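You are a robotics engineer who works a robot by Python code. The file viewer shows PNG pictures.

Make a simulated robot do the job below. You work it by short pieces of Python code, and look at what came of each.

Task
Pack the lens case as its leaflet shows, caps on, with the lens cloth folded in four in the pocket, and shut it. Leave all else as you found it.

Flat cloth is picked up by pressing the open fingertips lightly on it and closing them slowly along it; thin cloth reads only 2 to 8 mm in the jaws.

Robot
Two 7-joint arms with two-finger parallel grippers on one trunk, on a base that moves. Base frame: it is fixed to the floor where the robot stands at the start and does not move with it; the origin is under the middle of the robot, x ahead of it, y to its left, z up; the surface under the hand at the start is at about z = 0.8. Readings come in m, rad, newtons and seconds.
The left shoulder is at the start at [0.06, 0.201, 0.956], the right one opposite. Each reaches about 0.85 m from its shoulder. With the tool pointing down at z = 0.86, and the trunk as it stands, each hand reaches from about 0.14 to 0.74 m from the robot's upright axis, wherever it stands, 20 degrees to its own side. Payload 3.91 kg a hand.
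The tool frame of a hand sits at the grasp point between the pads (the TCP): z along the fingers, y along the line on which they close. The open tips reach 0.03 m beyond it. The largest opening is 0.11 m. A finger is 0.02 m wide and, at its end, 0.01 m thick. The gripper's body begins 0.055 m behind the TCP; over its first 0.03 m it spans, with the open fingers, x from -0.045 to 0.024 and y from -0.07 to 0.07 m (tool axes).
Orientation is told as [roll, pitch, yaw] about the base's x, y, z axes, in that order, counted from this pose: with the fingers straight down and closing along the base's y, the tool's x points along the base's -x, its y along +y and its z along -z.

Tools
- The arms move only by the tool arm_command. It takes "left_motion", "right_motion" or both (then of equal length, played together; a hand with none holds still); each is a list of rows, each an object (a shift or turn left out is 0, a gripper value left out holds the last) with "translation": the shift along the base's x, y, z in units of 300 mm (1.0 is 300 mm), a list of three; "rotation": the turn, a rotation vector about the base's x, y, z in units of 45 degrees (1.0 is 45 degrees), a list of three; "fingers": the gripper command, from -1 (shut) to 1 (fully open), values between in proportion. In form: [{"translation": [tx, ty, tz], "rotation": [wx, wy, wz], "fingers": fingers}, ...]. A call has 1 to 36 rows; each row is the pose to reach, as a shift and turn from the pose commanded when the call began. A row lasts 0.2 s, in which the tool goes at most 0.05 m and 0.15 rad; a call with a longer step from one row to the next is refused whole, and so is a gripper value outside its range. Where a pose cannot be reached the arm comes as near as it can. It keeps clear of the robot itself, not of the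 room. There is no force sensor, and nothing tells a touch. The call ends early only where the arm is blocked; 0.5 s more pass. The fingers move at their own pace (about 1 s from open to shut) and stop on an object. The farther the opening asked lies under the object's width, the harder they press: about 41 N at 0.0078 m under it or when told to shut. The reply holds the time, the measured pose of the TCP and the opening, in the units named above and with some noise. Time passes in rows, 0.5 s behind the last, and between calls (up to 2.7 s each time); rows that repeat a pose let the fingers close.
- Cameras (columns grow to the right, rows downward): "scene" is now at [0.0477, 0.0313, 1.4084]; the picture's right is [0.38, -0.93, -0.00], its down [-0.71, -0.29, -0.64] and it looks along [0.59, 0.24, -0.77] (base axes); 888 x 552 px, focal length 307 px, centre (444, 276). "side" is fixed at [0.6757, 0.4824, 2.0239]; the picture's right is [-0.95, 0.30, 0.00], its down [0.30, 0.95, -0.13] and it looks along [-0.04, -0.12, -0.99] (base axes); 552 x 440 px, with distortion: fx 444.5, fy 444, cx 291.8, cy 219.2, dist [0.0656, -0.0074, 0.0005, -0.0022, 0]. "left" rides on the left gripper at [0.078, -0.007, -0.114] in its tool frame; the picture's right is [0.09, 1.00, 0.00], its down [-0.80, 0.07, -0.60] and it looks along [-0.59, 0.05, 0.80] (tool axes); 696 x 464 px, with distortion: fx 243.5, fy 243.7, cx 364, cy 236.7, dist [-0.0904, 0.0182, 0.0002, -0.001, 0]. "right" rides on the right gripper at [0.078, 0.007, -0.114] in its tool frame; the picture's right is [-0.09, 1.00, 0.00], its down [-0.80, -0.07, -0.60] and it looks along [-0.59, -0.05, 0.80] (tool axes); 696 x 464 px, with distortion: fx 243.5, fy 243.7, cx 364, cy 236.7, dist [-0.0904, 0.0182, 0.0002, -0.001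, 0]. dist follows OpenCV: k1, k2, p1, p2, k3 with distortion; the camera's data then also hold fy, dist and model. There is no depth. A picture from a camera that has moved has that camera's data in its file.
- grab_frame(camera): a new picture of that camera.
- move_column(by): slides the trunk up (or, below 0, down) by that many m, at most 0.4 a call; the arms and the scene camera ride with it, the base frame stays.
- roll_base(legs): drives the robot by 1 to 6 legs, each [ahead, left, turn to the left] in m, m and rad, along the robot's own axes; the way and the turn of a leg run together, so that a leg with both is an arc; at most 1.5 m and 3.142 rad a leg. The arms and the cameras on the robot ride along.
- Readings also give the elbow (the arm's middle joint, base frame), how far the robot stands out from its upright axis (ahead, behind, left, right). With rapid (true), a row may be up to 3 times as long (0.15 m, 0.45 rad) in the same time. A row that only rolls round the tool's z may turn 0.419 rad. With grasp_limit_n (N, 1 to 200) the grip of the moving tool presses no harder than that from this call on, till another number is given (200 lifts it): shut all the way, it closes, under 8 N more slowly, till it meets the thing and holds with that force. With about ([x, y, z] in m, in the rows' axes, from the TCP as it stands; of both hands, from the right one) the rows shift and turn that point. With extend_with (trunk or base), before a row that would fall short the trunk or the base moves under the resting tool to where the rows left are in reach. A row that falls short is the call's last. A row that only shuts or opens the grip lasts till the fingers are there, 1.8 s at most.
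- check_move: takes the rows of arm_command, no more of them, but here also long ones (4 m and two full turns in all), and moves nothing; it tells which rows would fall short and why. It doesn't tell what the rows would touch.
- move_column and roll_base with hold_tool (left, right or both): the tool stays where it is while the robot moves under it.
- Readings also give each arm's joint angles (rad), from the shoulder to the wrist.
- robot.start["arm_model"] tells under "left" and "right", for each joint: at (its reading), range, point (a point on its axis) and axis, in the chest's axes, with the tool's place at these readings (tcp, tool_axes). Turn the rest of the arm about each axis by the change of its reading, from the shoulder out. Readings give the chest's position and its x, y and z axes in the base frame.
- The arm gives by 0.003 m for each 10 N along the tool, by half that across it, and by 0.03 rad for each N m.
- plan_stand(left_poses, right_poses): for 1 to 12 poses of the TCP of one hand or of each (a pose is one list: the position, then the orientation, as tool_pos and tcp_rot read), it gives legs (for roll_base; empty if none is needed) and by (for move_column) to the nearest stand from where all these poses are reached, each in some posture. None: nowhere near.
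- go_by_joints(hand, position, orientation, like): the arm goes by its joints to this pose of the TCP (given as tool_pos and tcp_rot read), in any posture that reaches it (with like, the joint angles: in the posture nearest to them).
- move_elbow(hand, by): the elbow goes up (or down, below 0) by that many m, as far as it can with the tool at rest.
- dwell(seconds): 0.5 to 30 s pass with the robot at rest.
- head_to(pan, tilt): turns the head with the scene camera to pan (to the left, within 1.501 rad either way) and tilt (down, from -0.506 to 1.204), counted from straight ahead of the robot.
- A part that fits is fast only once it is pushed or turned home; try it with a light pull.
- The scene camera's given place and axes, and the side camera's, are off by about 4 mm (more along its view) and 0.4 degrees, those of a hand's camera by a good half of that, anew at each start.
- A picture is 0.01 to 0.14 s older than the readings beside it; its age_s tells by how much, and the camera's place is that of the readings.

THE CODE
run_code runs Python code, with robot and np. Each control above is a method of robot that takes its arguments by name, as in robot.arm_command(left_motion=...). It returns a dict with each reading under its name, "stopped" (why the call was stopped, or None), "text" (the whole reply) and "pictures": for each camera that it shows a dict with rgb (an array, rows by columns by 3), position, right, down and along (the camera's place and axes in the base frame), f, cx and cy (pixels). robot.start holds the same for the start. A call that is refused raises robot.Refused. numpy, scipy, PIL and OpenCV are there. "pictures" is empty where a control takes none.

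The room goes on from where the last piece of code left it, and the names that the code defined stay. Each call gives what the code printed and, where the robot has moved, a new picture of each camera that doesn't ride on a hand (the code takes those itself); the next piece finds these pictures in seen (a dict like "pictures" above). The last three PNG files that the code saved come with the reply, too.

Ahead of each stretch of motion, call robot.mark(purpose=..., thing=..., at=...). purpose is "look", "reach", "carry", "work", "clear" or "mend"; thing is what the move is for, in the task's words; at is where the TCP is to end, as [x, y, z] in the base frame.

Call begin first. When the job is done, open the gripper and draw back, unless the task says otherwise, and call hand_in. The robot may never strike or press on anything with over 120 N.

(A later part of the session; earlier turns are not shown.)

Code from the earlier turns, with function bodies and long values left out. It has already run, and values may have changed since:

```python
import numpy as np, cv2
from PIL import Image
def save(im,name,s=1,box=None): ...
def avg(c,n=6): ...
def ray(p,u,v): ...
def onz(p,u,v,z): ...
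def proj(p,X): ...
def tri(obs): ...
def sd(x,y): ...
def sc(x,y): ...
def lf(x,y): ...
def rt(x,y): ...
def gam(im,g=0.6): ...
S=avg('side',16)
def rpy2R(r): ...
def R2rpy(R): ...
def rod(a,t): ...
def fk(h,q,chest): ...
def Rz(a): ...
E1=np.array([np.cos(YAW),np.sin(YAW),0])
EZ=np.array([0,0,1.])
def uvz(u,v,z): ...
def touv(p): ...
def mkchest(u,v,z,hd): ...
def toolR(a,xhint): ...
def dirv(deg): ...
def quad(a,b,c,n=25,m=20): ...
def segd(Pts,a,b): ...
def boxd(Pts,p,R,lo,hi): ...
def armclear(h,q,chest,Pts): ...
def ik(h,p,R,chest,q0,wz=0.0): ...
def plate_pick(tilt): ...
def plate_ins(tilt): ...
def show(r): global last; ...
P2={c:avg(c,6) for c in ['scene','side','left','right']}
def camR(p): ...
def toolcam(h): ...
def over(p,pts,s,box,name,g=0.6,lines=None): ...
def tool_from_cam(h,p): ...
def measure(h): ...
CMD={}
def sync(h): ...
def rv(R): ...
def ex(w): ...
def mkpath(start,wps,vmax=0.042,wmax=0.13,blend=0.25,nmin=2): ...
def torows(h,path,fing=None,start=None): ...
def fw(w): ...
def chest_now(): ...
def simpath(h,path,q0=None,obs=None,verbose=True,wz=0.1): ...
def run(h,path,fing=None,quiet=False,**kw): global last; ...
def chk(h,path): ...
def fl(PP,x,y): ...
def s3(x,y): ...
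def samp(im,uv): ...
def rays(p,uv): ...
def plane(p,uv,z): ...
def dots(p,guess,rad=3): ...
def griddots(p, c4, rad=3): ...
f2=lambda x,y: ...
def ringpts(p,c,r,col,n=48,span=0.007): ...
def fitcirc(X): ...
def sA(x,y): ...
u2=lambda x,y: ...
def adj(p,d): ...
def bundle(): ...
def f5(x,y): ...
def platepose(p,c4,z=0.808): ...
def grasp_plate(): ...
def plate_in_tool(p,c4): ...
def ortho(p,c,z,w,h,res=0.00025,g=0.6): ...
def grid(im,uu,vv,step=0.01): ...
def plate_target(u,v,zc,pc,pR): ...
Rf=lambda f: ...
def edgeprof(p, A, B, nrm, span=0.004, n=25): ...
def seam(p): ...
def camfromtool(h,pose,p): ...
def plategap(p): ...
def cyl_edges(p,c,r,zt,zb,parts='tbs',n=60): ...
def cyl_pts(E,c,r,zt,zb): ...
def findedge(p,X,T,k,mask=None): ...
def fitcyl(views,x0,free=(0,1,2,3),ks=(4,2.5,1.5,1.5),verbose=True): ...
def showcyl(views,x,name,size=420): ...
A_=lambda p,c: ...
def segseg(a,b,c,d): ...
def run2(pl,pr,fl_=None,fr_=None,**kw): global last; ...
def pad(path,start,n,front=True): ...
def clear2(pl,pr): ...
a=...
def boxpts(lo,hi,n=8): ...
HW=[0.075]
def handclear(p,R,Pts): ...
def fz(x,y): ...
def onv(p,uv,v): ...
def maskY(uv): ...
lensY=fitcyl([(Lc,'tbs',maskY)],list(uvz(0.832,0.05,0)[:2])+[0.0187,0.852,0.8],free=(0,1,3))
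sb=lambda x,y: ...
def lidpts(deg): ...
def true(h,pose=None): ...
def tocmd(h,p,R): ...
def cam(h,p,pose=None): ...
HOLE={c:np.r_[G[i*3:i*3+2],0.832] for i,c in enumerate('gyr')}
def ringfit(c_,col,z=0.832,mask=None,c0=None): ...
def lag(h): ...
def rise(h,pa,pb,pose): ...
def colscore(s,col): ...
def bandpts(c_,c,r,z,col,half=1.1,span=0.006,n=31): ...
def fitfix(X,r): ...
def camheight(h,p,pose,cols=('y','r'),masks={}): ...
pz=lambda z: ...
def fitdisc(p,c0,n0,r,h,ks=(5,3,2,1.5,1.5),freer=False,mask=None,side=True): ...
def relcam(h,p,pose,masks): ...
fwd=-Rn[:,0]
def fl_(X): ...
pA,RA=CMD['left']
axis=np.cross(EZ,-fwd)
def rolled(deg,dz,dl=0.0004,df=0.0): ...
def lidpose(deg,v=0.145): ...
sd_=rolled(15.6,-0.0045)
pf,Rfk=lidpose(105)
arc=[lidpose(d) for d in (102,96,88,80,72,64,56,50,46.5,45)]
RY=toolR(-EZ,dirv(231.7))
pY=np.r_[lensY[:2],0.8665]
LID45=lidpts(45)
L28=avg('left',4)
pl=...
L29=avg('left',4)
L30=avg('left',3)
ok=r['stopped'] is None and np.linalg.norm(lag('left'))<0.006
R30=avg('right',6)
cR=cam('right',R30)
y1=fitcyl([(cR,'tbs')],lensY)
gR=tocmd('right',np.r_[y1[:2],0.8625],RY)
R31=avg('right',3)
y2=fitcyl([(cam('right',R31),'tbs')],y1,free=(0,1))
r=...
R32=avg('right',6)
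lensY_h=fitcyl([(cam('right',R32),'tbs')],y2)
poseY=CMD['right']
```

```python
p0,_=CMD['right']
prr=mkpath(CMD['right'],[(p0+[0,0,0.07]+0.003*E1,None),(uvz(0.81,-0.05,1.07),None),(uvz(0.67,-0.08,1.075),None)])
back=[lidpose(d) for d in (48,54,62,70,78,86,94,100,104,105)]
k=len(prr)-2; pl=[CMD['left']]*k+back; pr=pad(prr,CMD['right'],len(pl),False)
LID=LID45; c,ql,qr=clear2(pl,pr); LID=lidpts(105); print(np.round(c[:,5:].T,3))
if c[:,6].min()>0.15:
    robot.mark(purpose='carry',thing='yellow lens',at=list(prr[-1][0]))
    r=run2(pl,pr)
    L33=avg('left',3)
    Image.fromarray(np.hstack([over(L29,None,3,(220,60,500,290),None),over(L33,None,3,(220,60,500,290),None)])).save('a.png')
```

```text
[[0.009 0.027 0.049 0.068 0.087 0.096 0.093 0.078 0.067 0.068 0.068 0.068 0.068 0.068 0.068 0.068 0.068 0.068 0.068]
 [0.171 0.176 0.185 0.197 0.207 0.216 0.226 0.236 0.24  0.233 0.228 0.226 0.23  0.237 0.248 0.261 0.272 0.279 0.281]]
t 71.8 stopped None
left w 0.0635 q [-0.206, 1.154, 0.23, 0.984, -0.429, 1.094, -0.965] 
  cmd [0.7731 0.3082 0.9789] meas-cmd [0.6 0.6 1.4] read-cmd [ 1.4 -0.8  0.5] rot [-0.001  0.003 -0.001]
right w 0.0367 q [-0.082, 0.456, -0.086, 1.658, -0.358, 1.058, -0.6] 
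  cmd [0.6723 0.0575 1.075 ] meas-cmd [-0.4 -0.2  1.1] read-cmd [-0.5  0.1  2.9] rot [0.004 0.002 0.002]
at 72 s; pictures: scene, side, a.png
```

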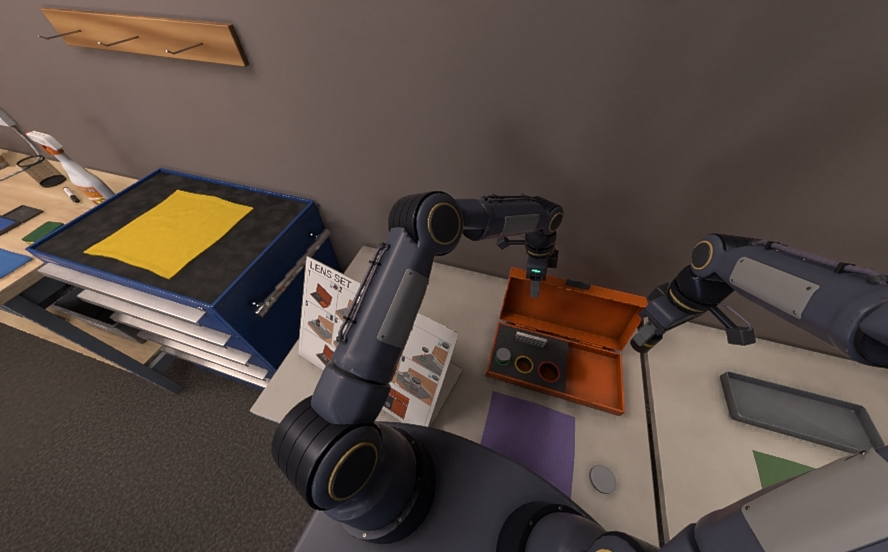

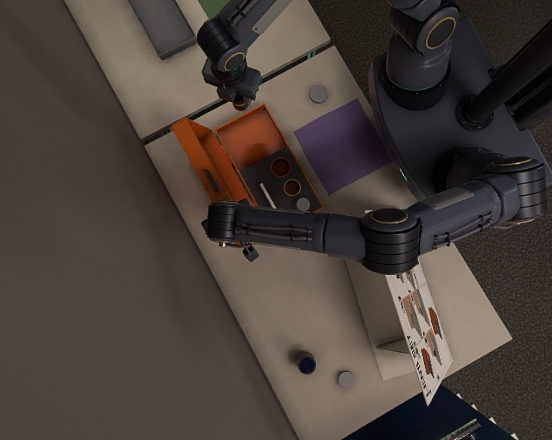

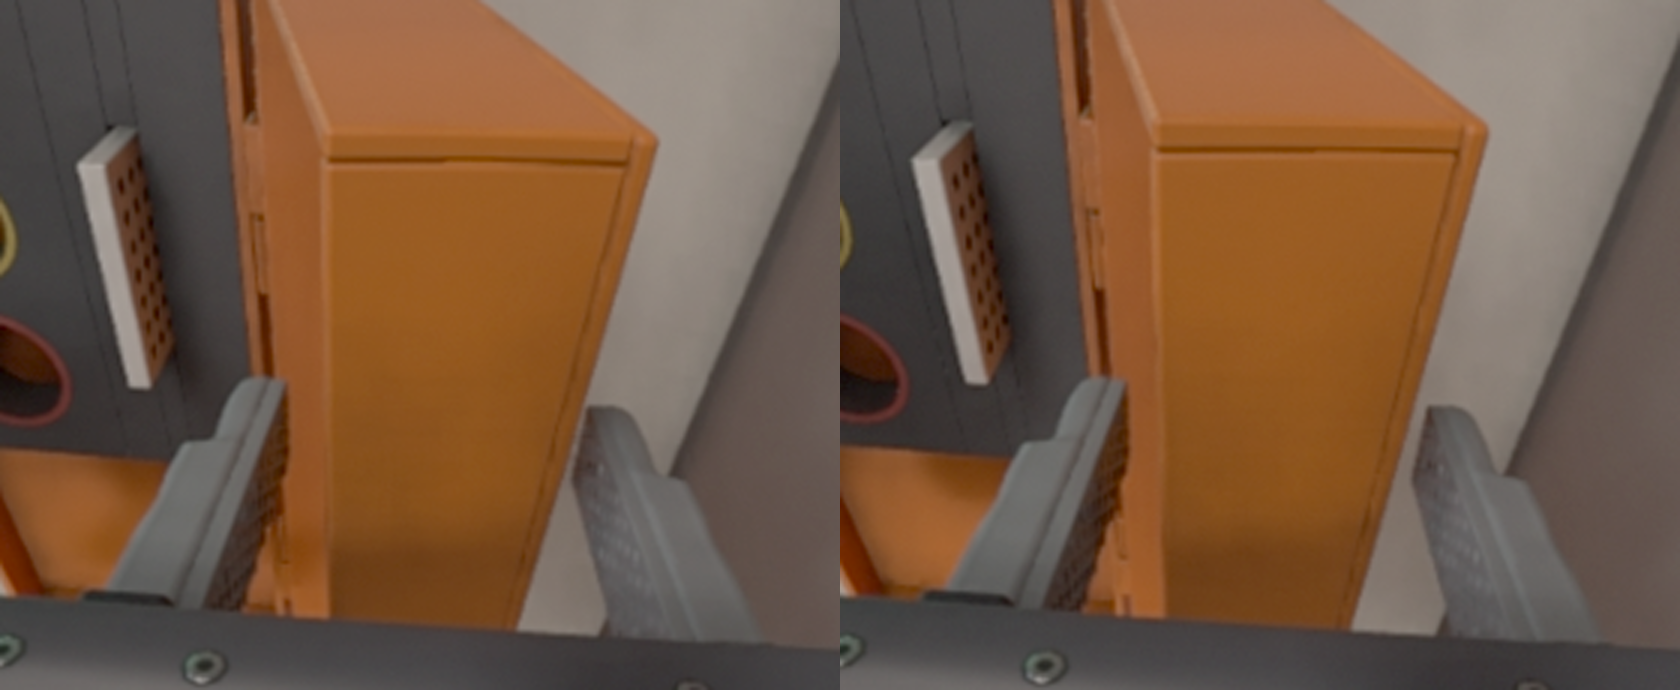

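```python
vM=[(A_(P2['left'],'left'),'tbs'),(A_(S,'side'),'t')]
capM=fitcyl(vM,[0.622,0.781,0.022,0.8105,0.8],free=(0,1,2))
tl=np.radians(6); RM=toolR(-np.cos(tl)*EZ+np.sin(tl)*dirv(185),dirv(185))
pM=np.r_[capM[:2],0.8018]-RM[:,2]*0.029
HW[0]=0.05
pl=mkpath(CMD['left'],[(pf+[0,0,0.075],Rfk),(np.array([0.72,0.55,1.04]),toolR(-EZ,dirv(150))),(pM+[0.02,-0.02,0.13],RM),(pM+[0,0,0.05],RM)])
RY2=toolR(-EZ,dirv(236.7))
def inhand(h,x,pose):
    p,R=true(h,pose); return R.T@(np.r_[x[:2],x[4]]-p)     # foot centre in tool axes
fY=inhand('right',lensY_h,poseY); print(fY)
tY=tocmd('right',np.r_[HOLE['y'][:2],0.832+0.010]-RY2@fY,RY2)
pr=mkpath(CMD['right'],[(tY[0]+[0,-0.02,0.07],tY[1]),(tY[0]+[0,0,0.03],tY[1]),tY])
n=max(len(pl),len(pr)); pl=pad(pl,CMD['left'],n,False); pr=pad(pr,CMD['right'],n,True)
c,ql,qr=clear2(pl,pr); print(n,np.round(c[3:].min(0),3),ql[-1],qr[-1])
simpath('left',[(pM,RM)],q0=ql[-1])
if c[3:,:6].min()>0.018 and c[:,6].min()>0.18:
    robot.mark(purpose='carry',thing='yellow lens',at=list(tY[0]))
    r=run2(pl,pr,[None]*4+[fw(0.068)]*(n-4),None)
    L34=avg('left',6); R34=avg('right',6)
    Image.fromarray(np.hstack([over(L34,None,4,(270,100,460,280),None),over(R34,None,4,(250,100,460,280),None)])).save('a.png')
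```

```text
cyl [0.6226 0.7821 0.0223 0.8105 0.8   ] uv [0.7683 0.6396] med res 0.25 144
[ 0.0006 -0.0003  0.0625]
18 [0.14  0.064 0.057 0.032 0.126 0.082 0.322] [ 0.4206  0.9945 -0.2341  1.0833 -0.1904  0.9921 -0.4546] [-0.4496  0.9523 -0.1248  1.7839 -0.4215  0.5782 -0.127 ]
0 [0.626 0.782 0.831] [ 0.45  1.1  -0.23  1.04 -0.19  0.93 -0.46] e 0.000 leaf [0.11  0.037 0.085] lid 0.363
t 76.5 stopped None
left w 0.0677 q [0.442, 0.977, -0.182, 1.105, -0.246, 0.984, -0.422] 
  cmd [0.6257 0.7824 0.8806] meas-cmd [-1.1  0.5  1.3] read-cmd [ 0.  -2.  -0.3] rot [ 0.001 -0.001 -0.004]
right w 0.0367 q [-0.419, 0.948, -0.093, 1.787, -0.469, 0.586, -0.089] 
  cmd [0.6053 0.2535 0.904 ] meas-cmd [ 1.4 -0.4 -0.3] read-cmd [ 1.7 -0.2  0.1] rot [-0.003 -0.    -0.006]
at 76 s; pictures: scene, side, a.png
```

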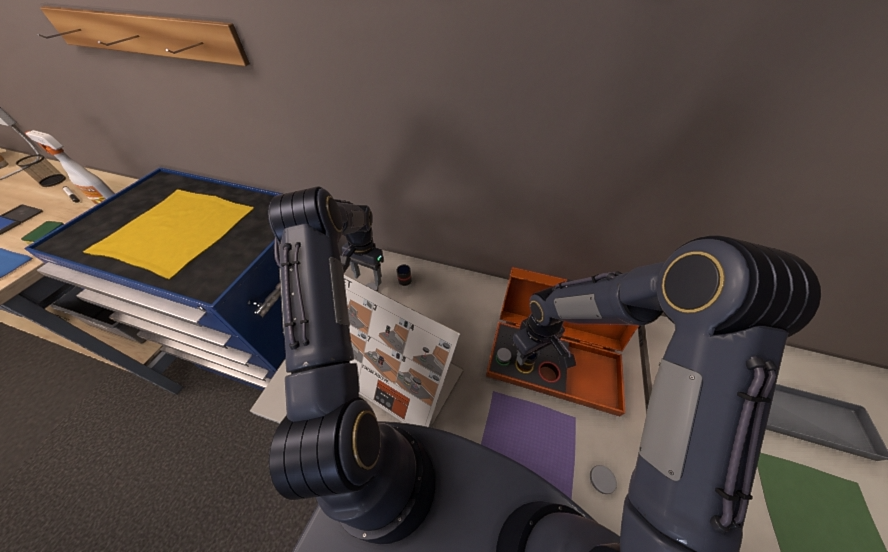

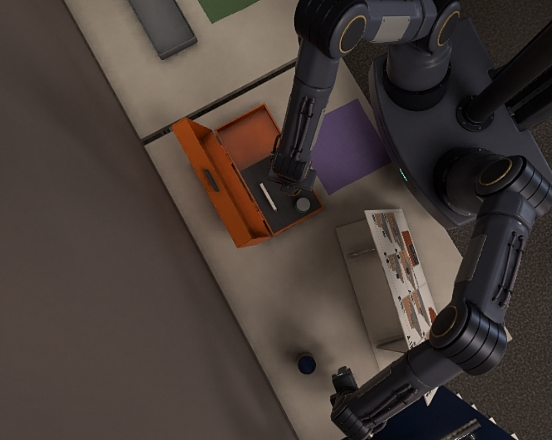

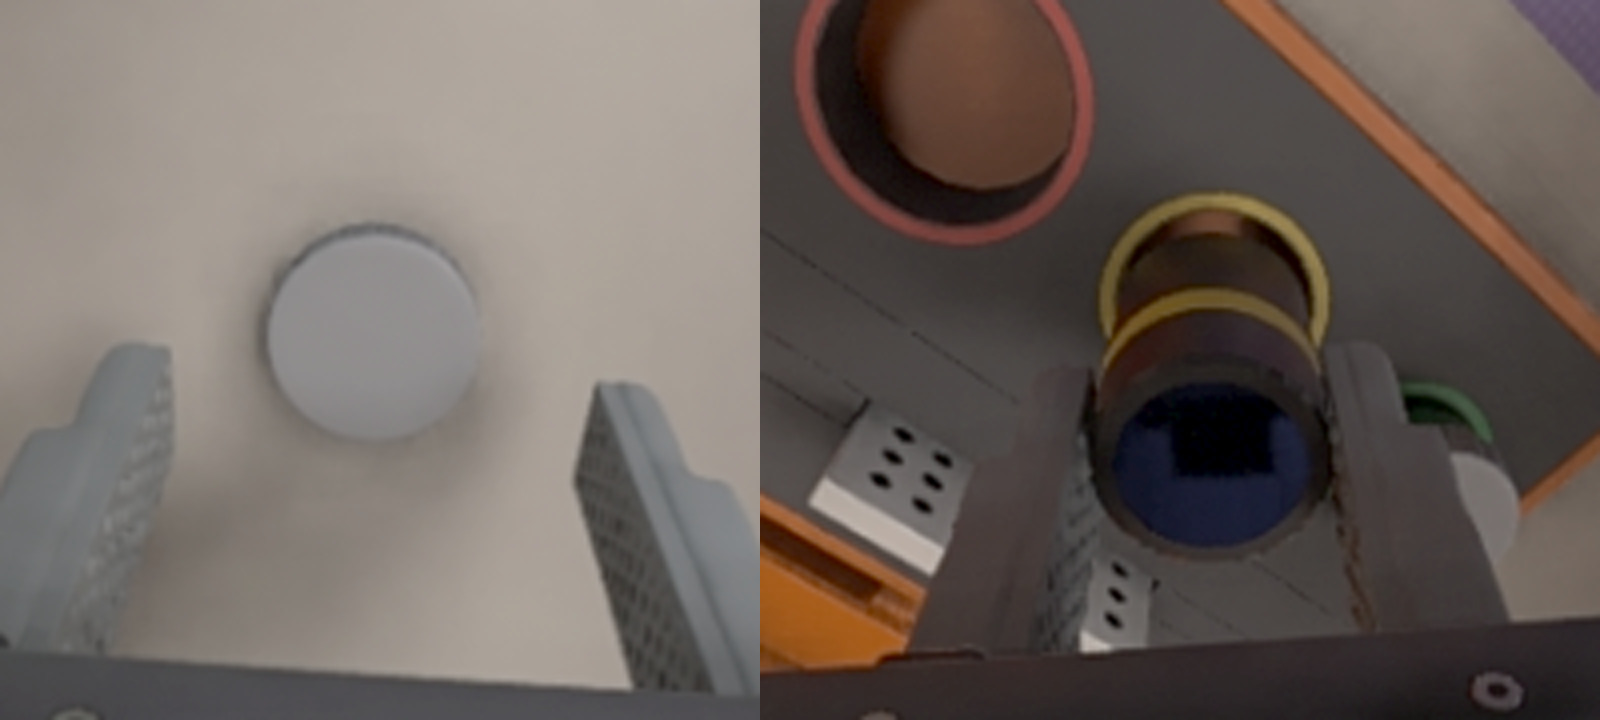

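```python
cR=cam('right',R34)
vy=ringfit(cR,'y',0.831,lambda uv:uv[:,1]<178); vr=ringfit(cR,'r',0.831)
p,R=true('right'); foot=p+R@fY; xx=fitcyl([(cR,'fbs')],np.r_[foot[:2],lensY_h[2],foot[2]+0.052,foot[2]],free=(0,1),ks=(1.5,1.5)); print('foot',foot)
dY=np.r_[vy[:2]-0.5*(xx[:2]+foot[:2]),0]; print('dY mm',dY*1000)
cL=cam('left',L34); m1=fitcyl([(cL,'tbs')],capM,free=(0,1,2))
gL=tocmd('left',np.r_[m1[:2],0.8022]-RM[:,2]*0.03,RM)
p0,Rn=CMD['right']
if np.linalg.norm(dY)<0.003:
    pr=[(p0+dY-[0,0,dz],Rn) for dz in (0.004,0.010,0.015,0.019)]
    pl=mkpath(CMD['left'],[gL],vmax=0.022); n=max(len(pl),len(pr))
    robot.mark(purpose='work',thing='yellow lens',at=list(p0+dY-[0,0,0.036]))
    r=run2(pad(pl,None,n,False),pad(pr,None,n,False)); print(lag('left'),lag('right'))
    L35=avg('left',3); R35=avg('right',3); m2=fitcyl([(cam('left',L35),'tbs')],m1,free=(0,1))
    Image.fromarray(np.hstack([over(L35,None,4,(270,120,460,280),None),over(R35,None,4,(250,120,460,280),None)])).save('a.png')
```

```text
y 0.831 [0.6067 0.2539 0.0221] vs hole mm [0.2 1.1] 47 0.00003
r 0.831 [0.6199 0.1906 0.026 ] vs hole mm [0.2 1.6] 90 0.00001
cyl [0.6064 0.2527 0.0186 0.894  0.842 ] uv [0.645  0.1245] med res 0.26 76
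foot [0.6065 0.2527 0.842 ]
dY mm [0.2369 1.1508 0.    ]
cyl [0.6243 0.7807 0.0214 0.8105 0.8   ] uv [0.7696 0.6379] med res 0.1 81
t 77.6 stopped None
left w 0.0677 q [0.469, 1.086, -0.18, 1.054, -0.244, 0.923, -0.421] 
  cmd [0.6272 0.7814 0.8315] meas-cmd [-1.3  1.3 -0.1] read-cmd [ 0.5 -1.5  0.2] rot [ 0.002 -0.    -0.001]
right w 0.0367 q [-0.421, 0.993, -0.105, 1.777, -0.478, 0.552, -0.077] 
  cmd [0.6055 0.2546 0.885 ] meas-cmd [1.3 1.3 2.1] read-cmd [ 0.3 -0.7  1.7] rot [-0.005 -0.    -0.005]
[-0.0006  0.0003 -0.0005] [-0.0006  0.0004  0.0014]
cyl [0.6245 0.7807 0.0214 0.8105 0.8   ] uv [0.7698 0.6378] med res 0.26 84
at 78 s; pictures: scene, side, a.png
```

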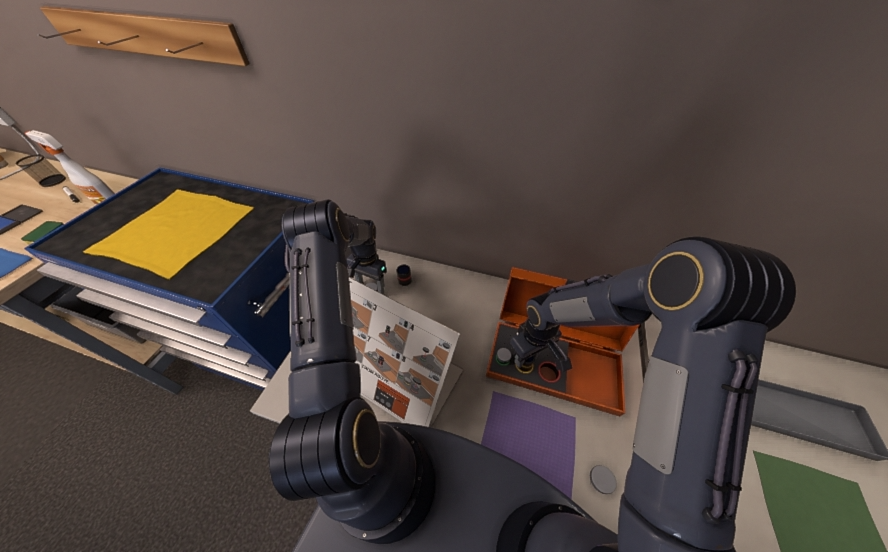

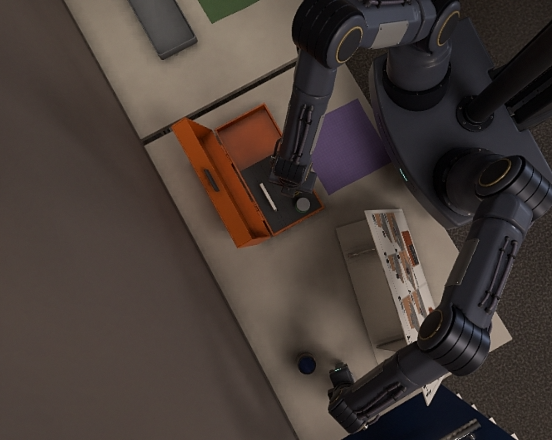

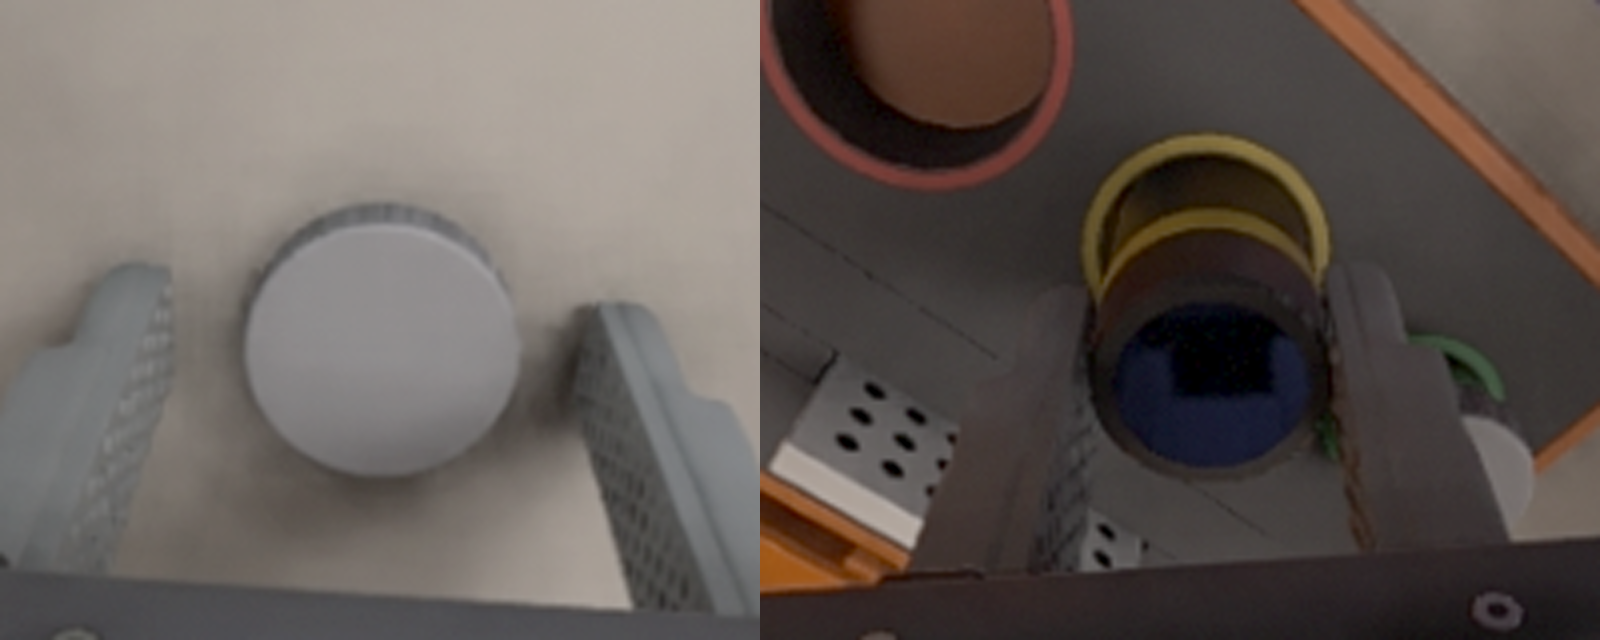

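```python
p1,Rn=CMD['right']; p1=p1-0.0005*Rn[:,1]
pr=[(np.r_[p1[:2],z],Rn) for z in (0.879,0.873,0.869,0.8665,0.8655)]
r=run2([CMD['left']]*5,pr,-1,None,grasp_limit_n=200); print(lag('left'),lag('right'))
L36=avg('left',6); R36=avg('right',4); poseM=CMD['left']
capM_h=fitcyl([(cam('left',L36),'tbs')],m2)
Image.fromarray(np.hstack([over(L36,None,4,(270,120,460,280),None),over(R36,None,4,(250,120,460,280),None)])).save('a.png')
```

```text
t 79.2 stopped None
left w 0.0427 q [0.473, 1.091, -0.178, 1.045, -0.243, 0.93, -0.422] 
  cmd [0.6272 0.7814 0.8315] meas-cmd [-1.5  2.1  0.4] read-cmd [ 0.5 -1.1 -0. ] rot [-0.     0.001 -0.002]
right w 0.0366 q [-0.415, 1.04, -0.115, 1.765, -0.49, 0.515, -0.075] 
  cmd [0.6059 0.2543 0.8655] meas-cmd [-0.5  0.2  3.1] read-cmd [ 0.7 -0.   3.3] rot [-0.006 -0.     0.005]
[-0.0007  0.0009 -0.0003] [-0.0013  0.0002  0.0027]
cyl [0.6243 0.7805 0.0215 0.8113 0.8   ] uv [0.7696 0.6376] med res 0.1 83
at 79 s; pictures: scene, side, a.png
```

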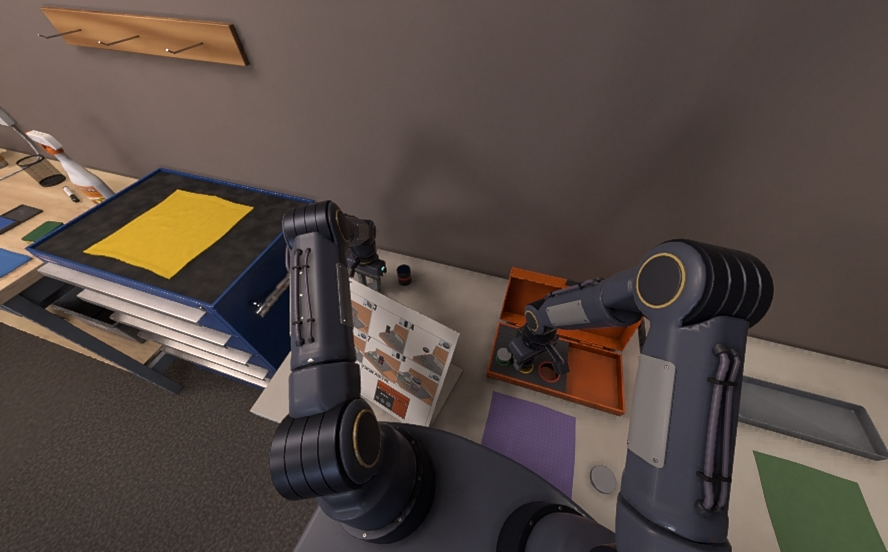

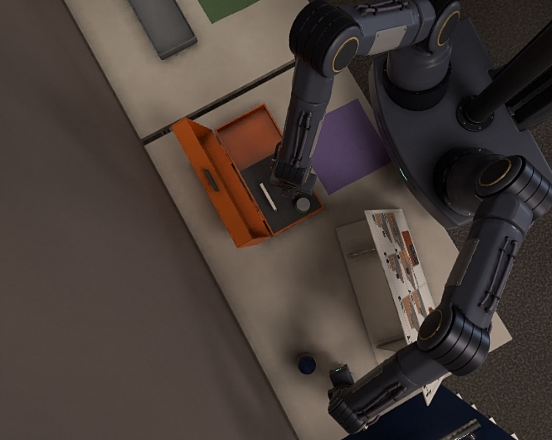

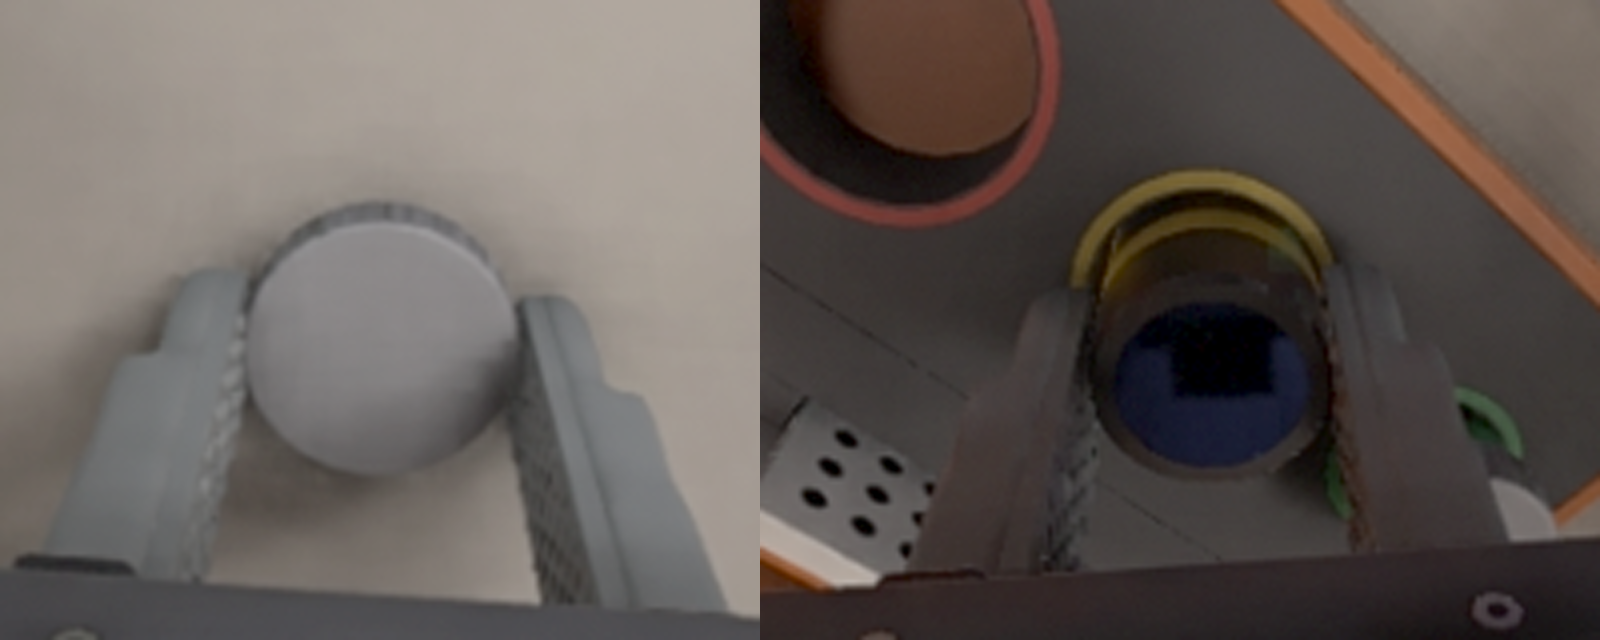

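```python
robot.mark(purpose='clear',thing='yellow lens',at=list(np.r_[p1[:2],0.868]))
ps=np.r_[p1[:2],0.8675]
r=run('right',[(ps,Rn),(ps,Rn)],fing=[fw(0.047),None]); R37=avg('right',6); pose37=CMD['right']
def capgrip(h,x,pose):
    p,R=true(h,pose); return R.T@(np.r_[x[:2],x[4]]-p),R.T@EZ
def cappose(h,grip,P_,yawdeg,tilt):
    """tool command for the cap's rim centre at P_; tilt>0: rim low on the camera's side"""
    cb,nb=grip; c=dirv(yawdeg); t=np.radians(tilt)
    n=np.cos(t)*EZ+np.sin(t)*c; x=np.cos(t)*c-np.sin(t)*EZ
    xb=np.array([1.,0,0])-nb*nb[0]; xb/=np.linalg.norm(xb)
    R=np.stack([x,np.cross(n,x),n],1)@np.stack([xb,np.cross(nb,xb),nb],1).T
    return tocmd(h,P_-R@cb,R)
gM=capgrip('left',capM_h,poseM); print(gM)
ZY=0.8577
hov=cappose('left',gM,np.r_[HOLE['y'][:2],ZY+0.022],141.7,9)
pl=mkpath(CMD['left'],[(CMD['left'][0]+[0.01,-0.01,0.10],None),(np.array([0.665,0.55,0.98]),toolR(-EZ,dirv(160))),(hov[0]+[0.02,0.04,0.04],hov[1]),hov])
pr=mkpath(CMD['right'],[(ps+[0,0,0.07],None),(uvz(0.56,-0.16,1.0),None)])
n=max(len(pl),len(pr)); pl=pad(pl,CMD['left'],n,False); pr=pad(pr,CMD['right'],n,False)
HW[0]=0.04
c,ql,qr=clear2(pl,pr); print(n,np.round(c.min(0),3),ql[-1],qr[-1])
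if c[:,:6].min()>0.025 and c[:,6].min()>0.18:
    robot.mark(purpose='carry',thing='middle cap',at=list(hov[0]))
    r=run2(pl,pr)
    L38=avg('left',8)
    Image.fromarray(np.hstack([over(R37,None,6,(305,140,425,270),None),over(L38,None,6,(270,140,440,270),None)])).save('a.png')
```

```text
t 80.0 stopped None w 0.047 q [-0.421, 1.038, -0.119, 1.772, -0.492, 0.504, -0.07] chest z 1.1456
  cmd [0.6059 0.2543 0.8675] meas-cmd mm [-0.5  1.5  0.5] read-cmd [ 0.5 -0.3  1.1] rot [-0.003 -0.005  0.007] leaf [0.292 0.123 0.135]
(array([-0.0002, -0.0002,  0.0322]), array([ 0.1045, -0.    , -0.9945]))
17 [0.124 0.049 0.048 0.06  0.127 0.081 0.301] [-0.5812  1.0323 -0.0761  1.6717 -0.3988  0.6065  0.0935] [ 0.173   0.3313 -0.1781  2.0193 -0.4176  0.7186 -0.9036]
t 84.6 stopped None
left w 0.0427 q [-0.539, 1.028, -0.028, 1.676, -0.464, 0.613, 0.143] 
  cmd [0.605  0.2545 0.9113] meas-cmd [-1.  -1.  -0.2] read-cmd [ 0.5 -1.3 -1.2] rot [-0.003  0.001  0.004]
right w 0.047 q [0.195, 0.323, -0.134, 2.023, -0.443, 0.733, -0.874] 
  cmd [ 0.5808 -0.0431  1.    ] meas-cmd [-0.4  1.4  1.1] read-cmd [-0.1  0.3  2.6] rot [-0.003  0.001  0.005]
at 85 s; pictures: scene, side, a.png
```

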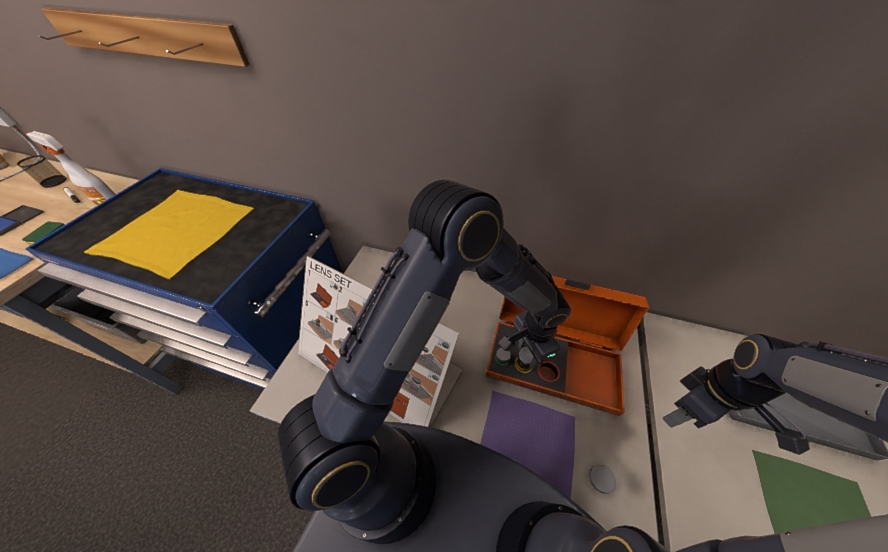

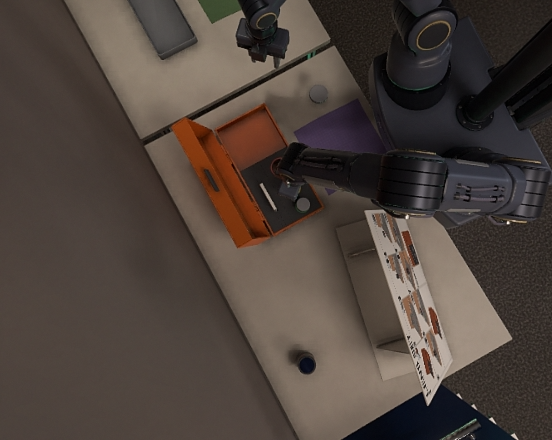

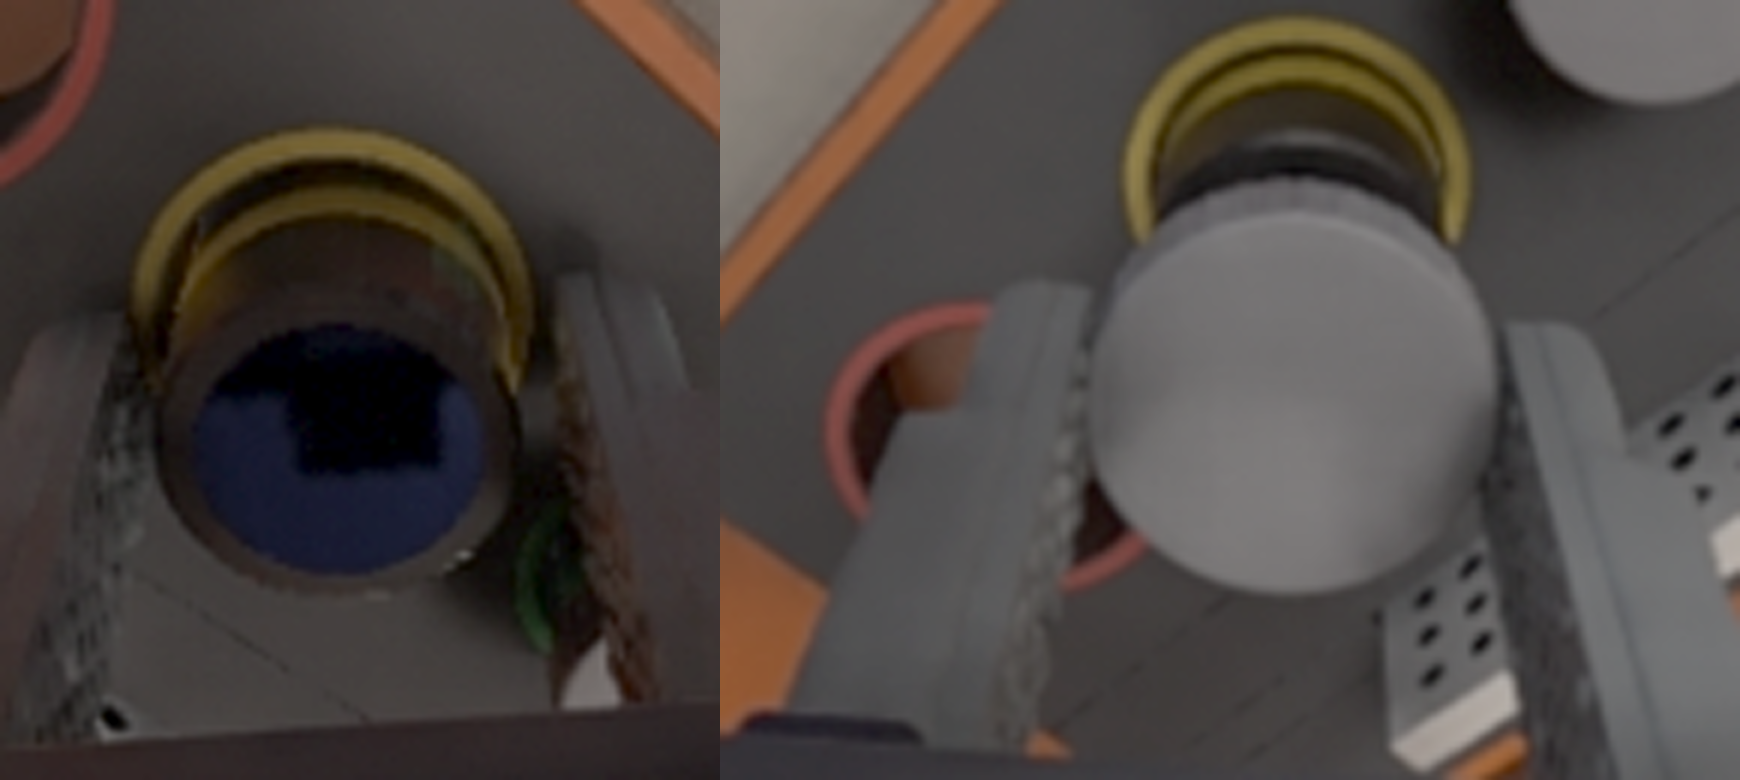

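```python
c31=cam('right',R31,poseY)
uv=bandpts(c31,y2[:2],0.0189,0.833,'y')
for z in (0.831,0.833,0.835): X=plane(c31,uv,z); print('band on table',z,fitfix(X,0.0189)-y2[:2])
cR=cam('right',R37,pose37); vyR=ringfit(cR,'y',0.831,lambda uv:uv[:,1]<185)
xt=fitcyl([(cR,'f')],np.r_[vyR[:2],0.0186,ZY+0.0005,0.805],free=(0,1),ks=(2,1.5,1.5))
uv=bandpts(cR,vyR[:2],0.0189,0.839,'y',half=0.9,span=0.004); fb=fitfix(plane(cR,uv,0.839),0.0189)
latR=pose37[1][:2,1]; print('R: top-ring',1000*(xt[:2]-vyR[:2]),'band-ring',1000*(fb-vyR[:2]),'lateral',latR,1000*(xt[:2]-vyR[:2])@latR,1000*(fb-vyR[:2])@latR)
cL=cam('left',L38); fwd=-dirv(141.7); lat=np.cross(EZ,fwd)
for z in (0.830,0.832):
    vyL=ringfit(cL,'y',z,lambda uv:uv[:,1]<177); vrL=ringfit(cL,'r',z,lambda uv:uv[:,0]<312)
vyL=ringfit(cL,'y',0.8305,lambda uv:uv[:,1]<177)
uv=bandpts(cL,vyL[:2],0.0189,0.8385,'y',half=0.9,span=0.004); fb2=fitfix(plane(cL,uv,0.8385),0.0189)
def FL(d): return np.round(1000*np.array([d[:2]@fwd[:2],d[:2]@lat[:2]]),2)
print('L: ring-hole',FL(vyL[:2]-HOLE['y'][:2]),'band-hole',FL(fb2-HOLE['y'][:2]))
p,R=true('left'); print('cap rim centre',FL(p+R@gM[0]-HOLE['y']),(p+R@gM[0])[2])
xb,Xb,e=fitdisc(cL,p+R@(gM[0]+gM[1]*0.0113),R@gM[1],0.0215,0.0113,ks=(2,1.5,1.5)); print('cap top fit',FL(xb-(p+R@(gM[0]+gM[1]*0.0113))),xb,R@gM[1],e)
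a=np.radians(141.7)+np.linspace(-1.2,1.2,25)
over(cL,np.vstack([np.c_[fb2[0]+0.0186*np.cos(a),fb2[1]+0.0186*np.sin(a),np.full(25,ZY)],Xb]),12,(322,135,410,245),'a.png')
```

```text
band on table 0.831 [0.0005 0.0006]
band on table 0.833 [0. 0.]
band on table 0.835 [-0.0005 -0.0005]
y 0.831 [0.6076 0.2513 0.0217] vs hole mm [ 1.  -1.4] 35 0.00005
cyl [0.607  0.2521 0.0186 0.8582 0.805 ] uv [0.6456 0.1238] med res 0.12 30
R: top-ring [-0.5084  0.7987] band-ring [-0.2764  0.8919] lateral [-0.835   0.5502] 0.8639727903366607 0.7215320268798702
y 0.83 [0.6075 0.2525 0.0223] vs hole mm [ 1.  -0.2] 52 0.00003
r 0.83 [0.6206 0.1888 0.0266] vs hole mm [ 0.8 -0.3] 29 0.00004
y 0.832 [0.6068 0.253  0.022 ] vs hole mm [0.2 0.3] 52 0.00003
r 0.832 [0.6197 0.19   0.0263] vs hole mm [-0.1  0.9] 29 0.00004
y 0.8305 [0.6073 0.2526 0.0222] vs hole mm [ 0.8 -0.1] 52 0.00003
L: ring-hole [0.67 0.43] band-hole [-0.1   0.49]
cap rim centre [0. 0.] 0.8797
Traceback (most recent call last):
  File "code60", line 17, in <module>
    xb,Xb,e=fitdisc(cL,p+R@(gM[0]+gM[1]*0.0113),R@gM[1],0.0215,0.0113,ks=(2,1.5,1.5)); print('cap top fit',FL(xb-(p+R@(gM[0]+gM[1]*0.0113))),xb,R@gM[1],e)
                                                                                                              ~~^^~~~~~~~~~~~~~~~~~~~~~~~~~
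ValueError: operands could not be broadcast together with shapes (6,) (3,)
at 85 s; pictures: none, as the robot has not moved
```

```python
top=p+R@(gM[0]+gM[1]*0.0113)
xb,Xb,e=fitdisc(cL,top,R@gM[1],0.0215,0.0113,ks=(2,1.5,1.5)); print('cap top fit',FL(xb[:3]-top),xb,R@gM[1],e)
LY=np.r_[fb2,ZY]
CP=lambda f,dz,t,l=0:cappose('left',gM,LY+fwd*f+lat*l+EZ*dz,141.7,t)
robot.mark(purpose='work',thing='middle cap',at=list(CP(0,-0.008,0)[0]))
r=run('left',[CP(-0.0006,0.014,9),CP(-0.0012,0.006,9),CP(-0.0012,0.002,9),CP(-0.0012,0.0008,9)]); print(lag('left'))
L39=avg('left',8)
def lensfrom(p_,pose=None,mask=lambda uv:uv[:,1]<180):
    c_=cam('left',p_,pose); v=ringfit(c_,'y',0.8305,mask)
    uv=bandpts(c_,v[:2],0.0189,0.8385,'y',half=0.8,span=0.0035); f=fitfix(plane(c_,uv,0.8385),0.0189)
    print('ring',FL(v[:2]-LY[:2]),'band',FL(f-LY[:2]),'band-ring',FL(f-v[:2])); return c_,f
c39,f39=lensfrom(L39)
def capfit(c_,pose=None):
    p,R=true('left',pose); top=p+R@(gM[0]+gM[1]*0.0113)
    xb,Xb,e=fitdisc(c_,top,R@gM[1],0.0215,0.0113,ks=(3,2,1.5,1.5)); print('cap moved in hand',FL(xb[:3]-top),round(1000*(xb[2]-top[2]),2),'tilt',np.degrees(np.arctan(-xb[3:5]@fwd[:2])),np.degrees(np.arctan(xb[3:5]@lat[:2]))); return Xb
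Xb=capfit(c39); over(c39,Xb,10,(300,140,430,250),'a.png')
```

```text
cap top fit [-0.88 -0.04] [ 0.6044  0.2543  0.8923 -0.0942  0.109   0.0215] [-0.1228  0.097   0.9877] 0.13755094317876193
t 85.5 stopped None w 0.0427 q [-0.534, 1.072, -0.042, 1.674, -0.475, 0.567, 0.148] chest z 1.1458
  cmd [0.6043 0.2557 0.8901] meas-cmd mm [-1.1  0.1 -0.1] read-cmd [ 0.1 -1.3  1. ] rot [-0.002  0.002  0.006] leaf [0.168 0.098 0.079]
[-0.0007 -0.0002 -0.0001]
y 0.8305 [0.6065 0.2522 0.022 ] vs hole mm [-0.  -0.5] 40 0.00003
ring [ 0.41 -0.94] band [-0.21 -0.75] band-ring [-0.62  0.18]
cap moved in hand [-0.67 -0.07] 1.07 tilt 8.44349076562322 1.079935440002441
at 86 s; pictures: scene, side, a.png
```

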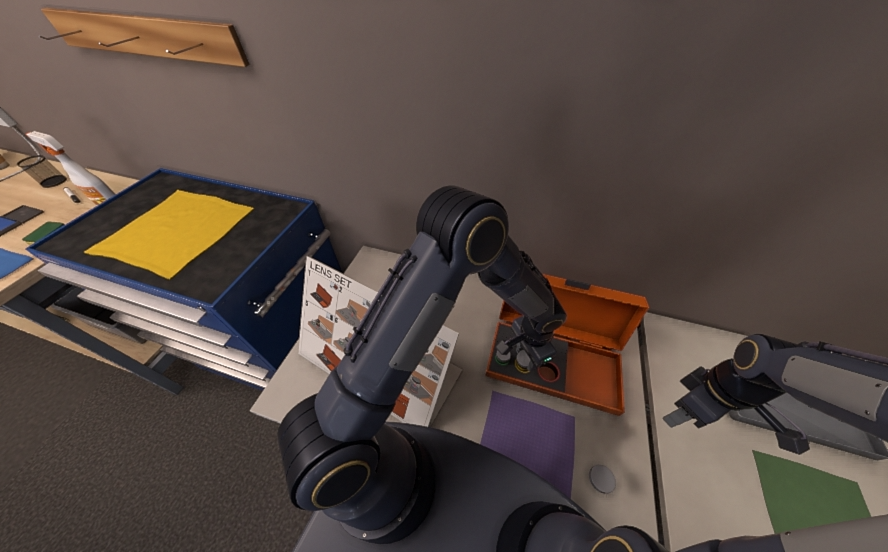

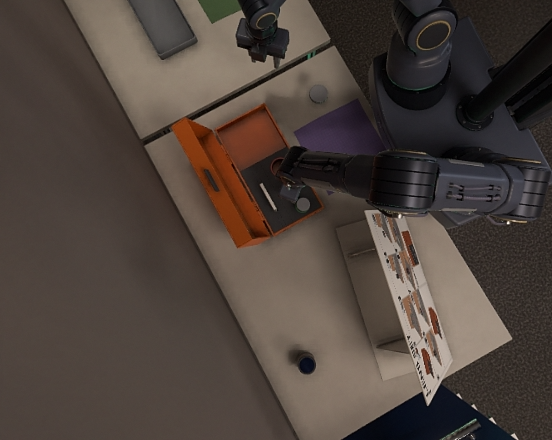

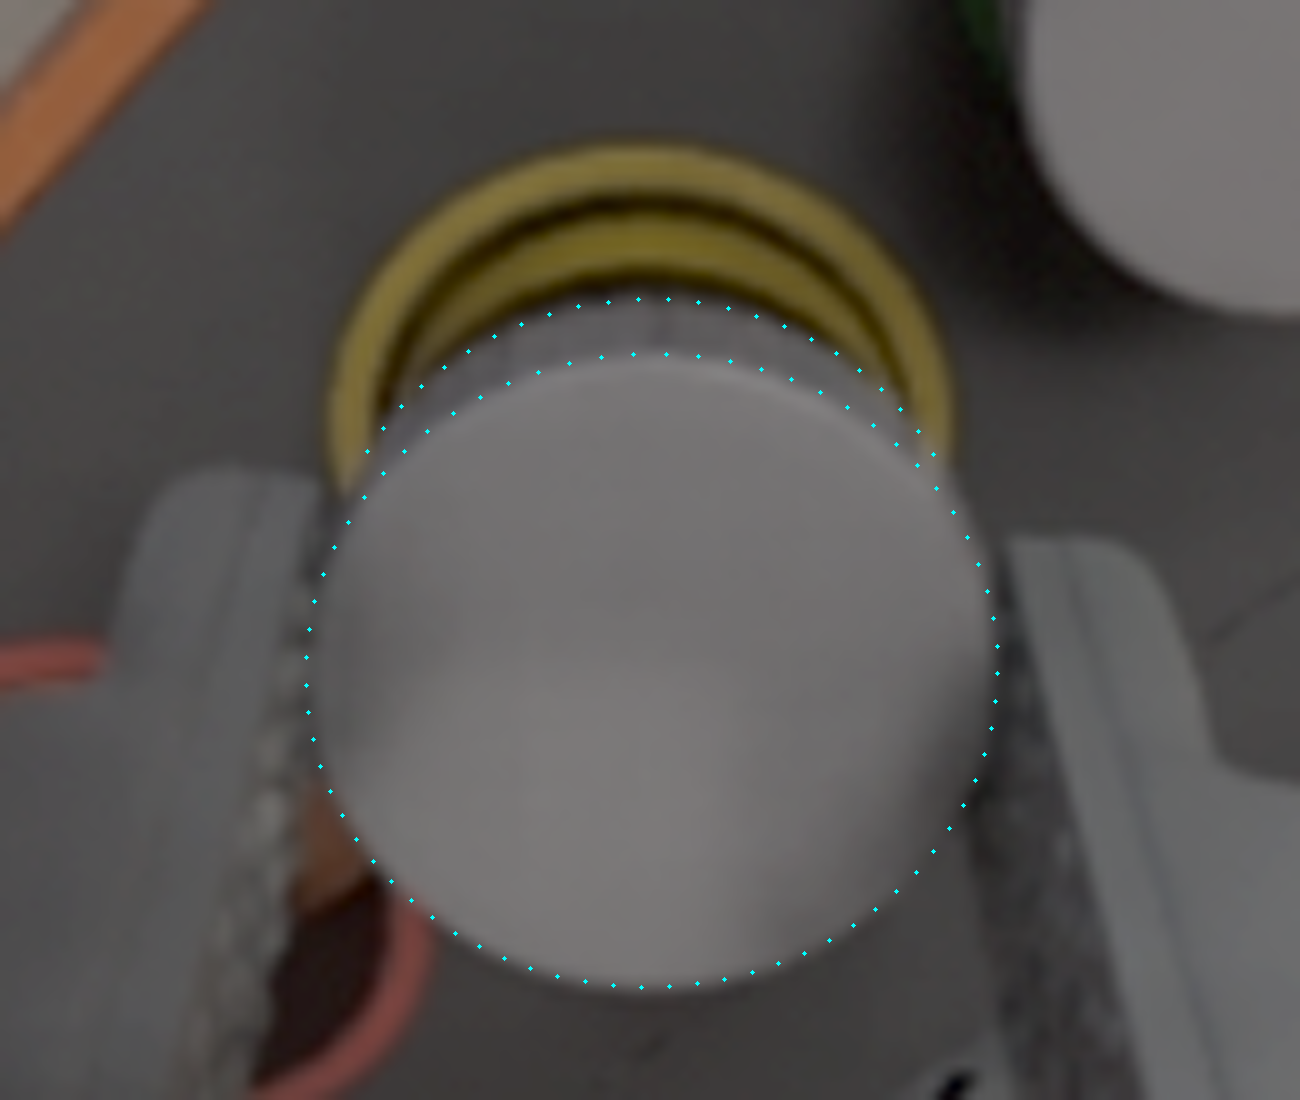

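```python
l_=-0.0007
r=run('left',[CP(-0.0003,0.0006,9,l_),CP(0.0005,0.0002,9,l_),CP(0.0005,-0.0005,6,l_),CP(0.0005,-0.0015,3,l_),CP(0.0004,-0.003,0.5,l_),CP(0.0003,-0.0055,0,l_)]); print(lag('left'))
L40=avg('left',8); c40,f40=lensfrom(L40,mask=lambda uv:uv[:,1]<183); Xb=capfit(c40); over(c40,Xb,8,(300,140,430,250),'a.png')
```

```text
t 87.0 stopped None w 0.0427 q [-0.534, 1.159, -0.017, 1.51, -0.435, 0.805, 0.11] chest z 1.1458
  cmd [0.609  0.2511 0.8837] meas-cmd mm [-0.5  0.9  1.6] read-cmd [-0.7 -0.1  1.1] rot [ 0.001 -0.001  0.002] leaf [0.153 0.116 0.104]
[-0.0008  0.0008  0.0008]
y 0.8305 [0.6065 0.2522 0.0221] vs hole mm [-0.  -0.6] 37 0.00002
ring [ 0.44 -0.94] band [ 0.32 -0.82] band-ring [-0.12  0.12]
cap moved in hand [-0.67 -0.03] 1.4 tilt -0.39135114324025294 1.1521068572119029
at 87 s; pictures: scene, side, a.png
```

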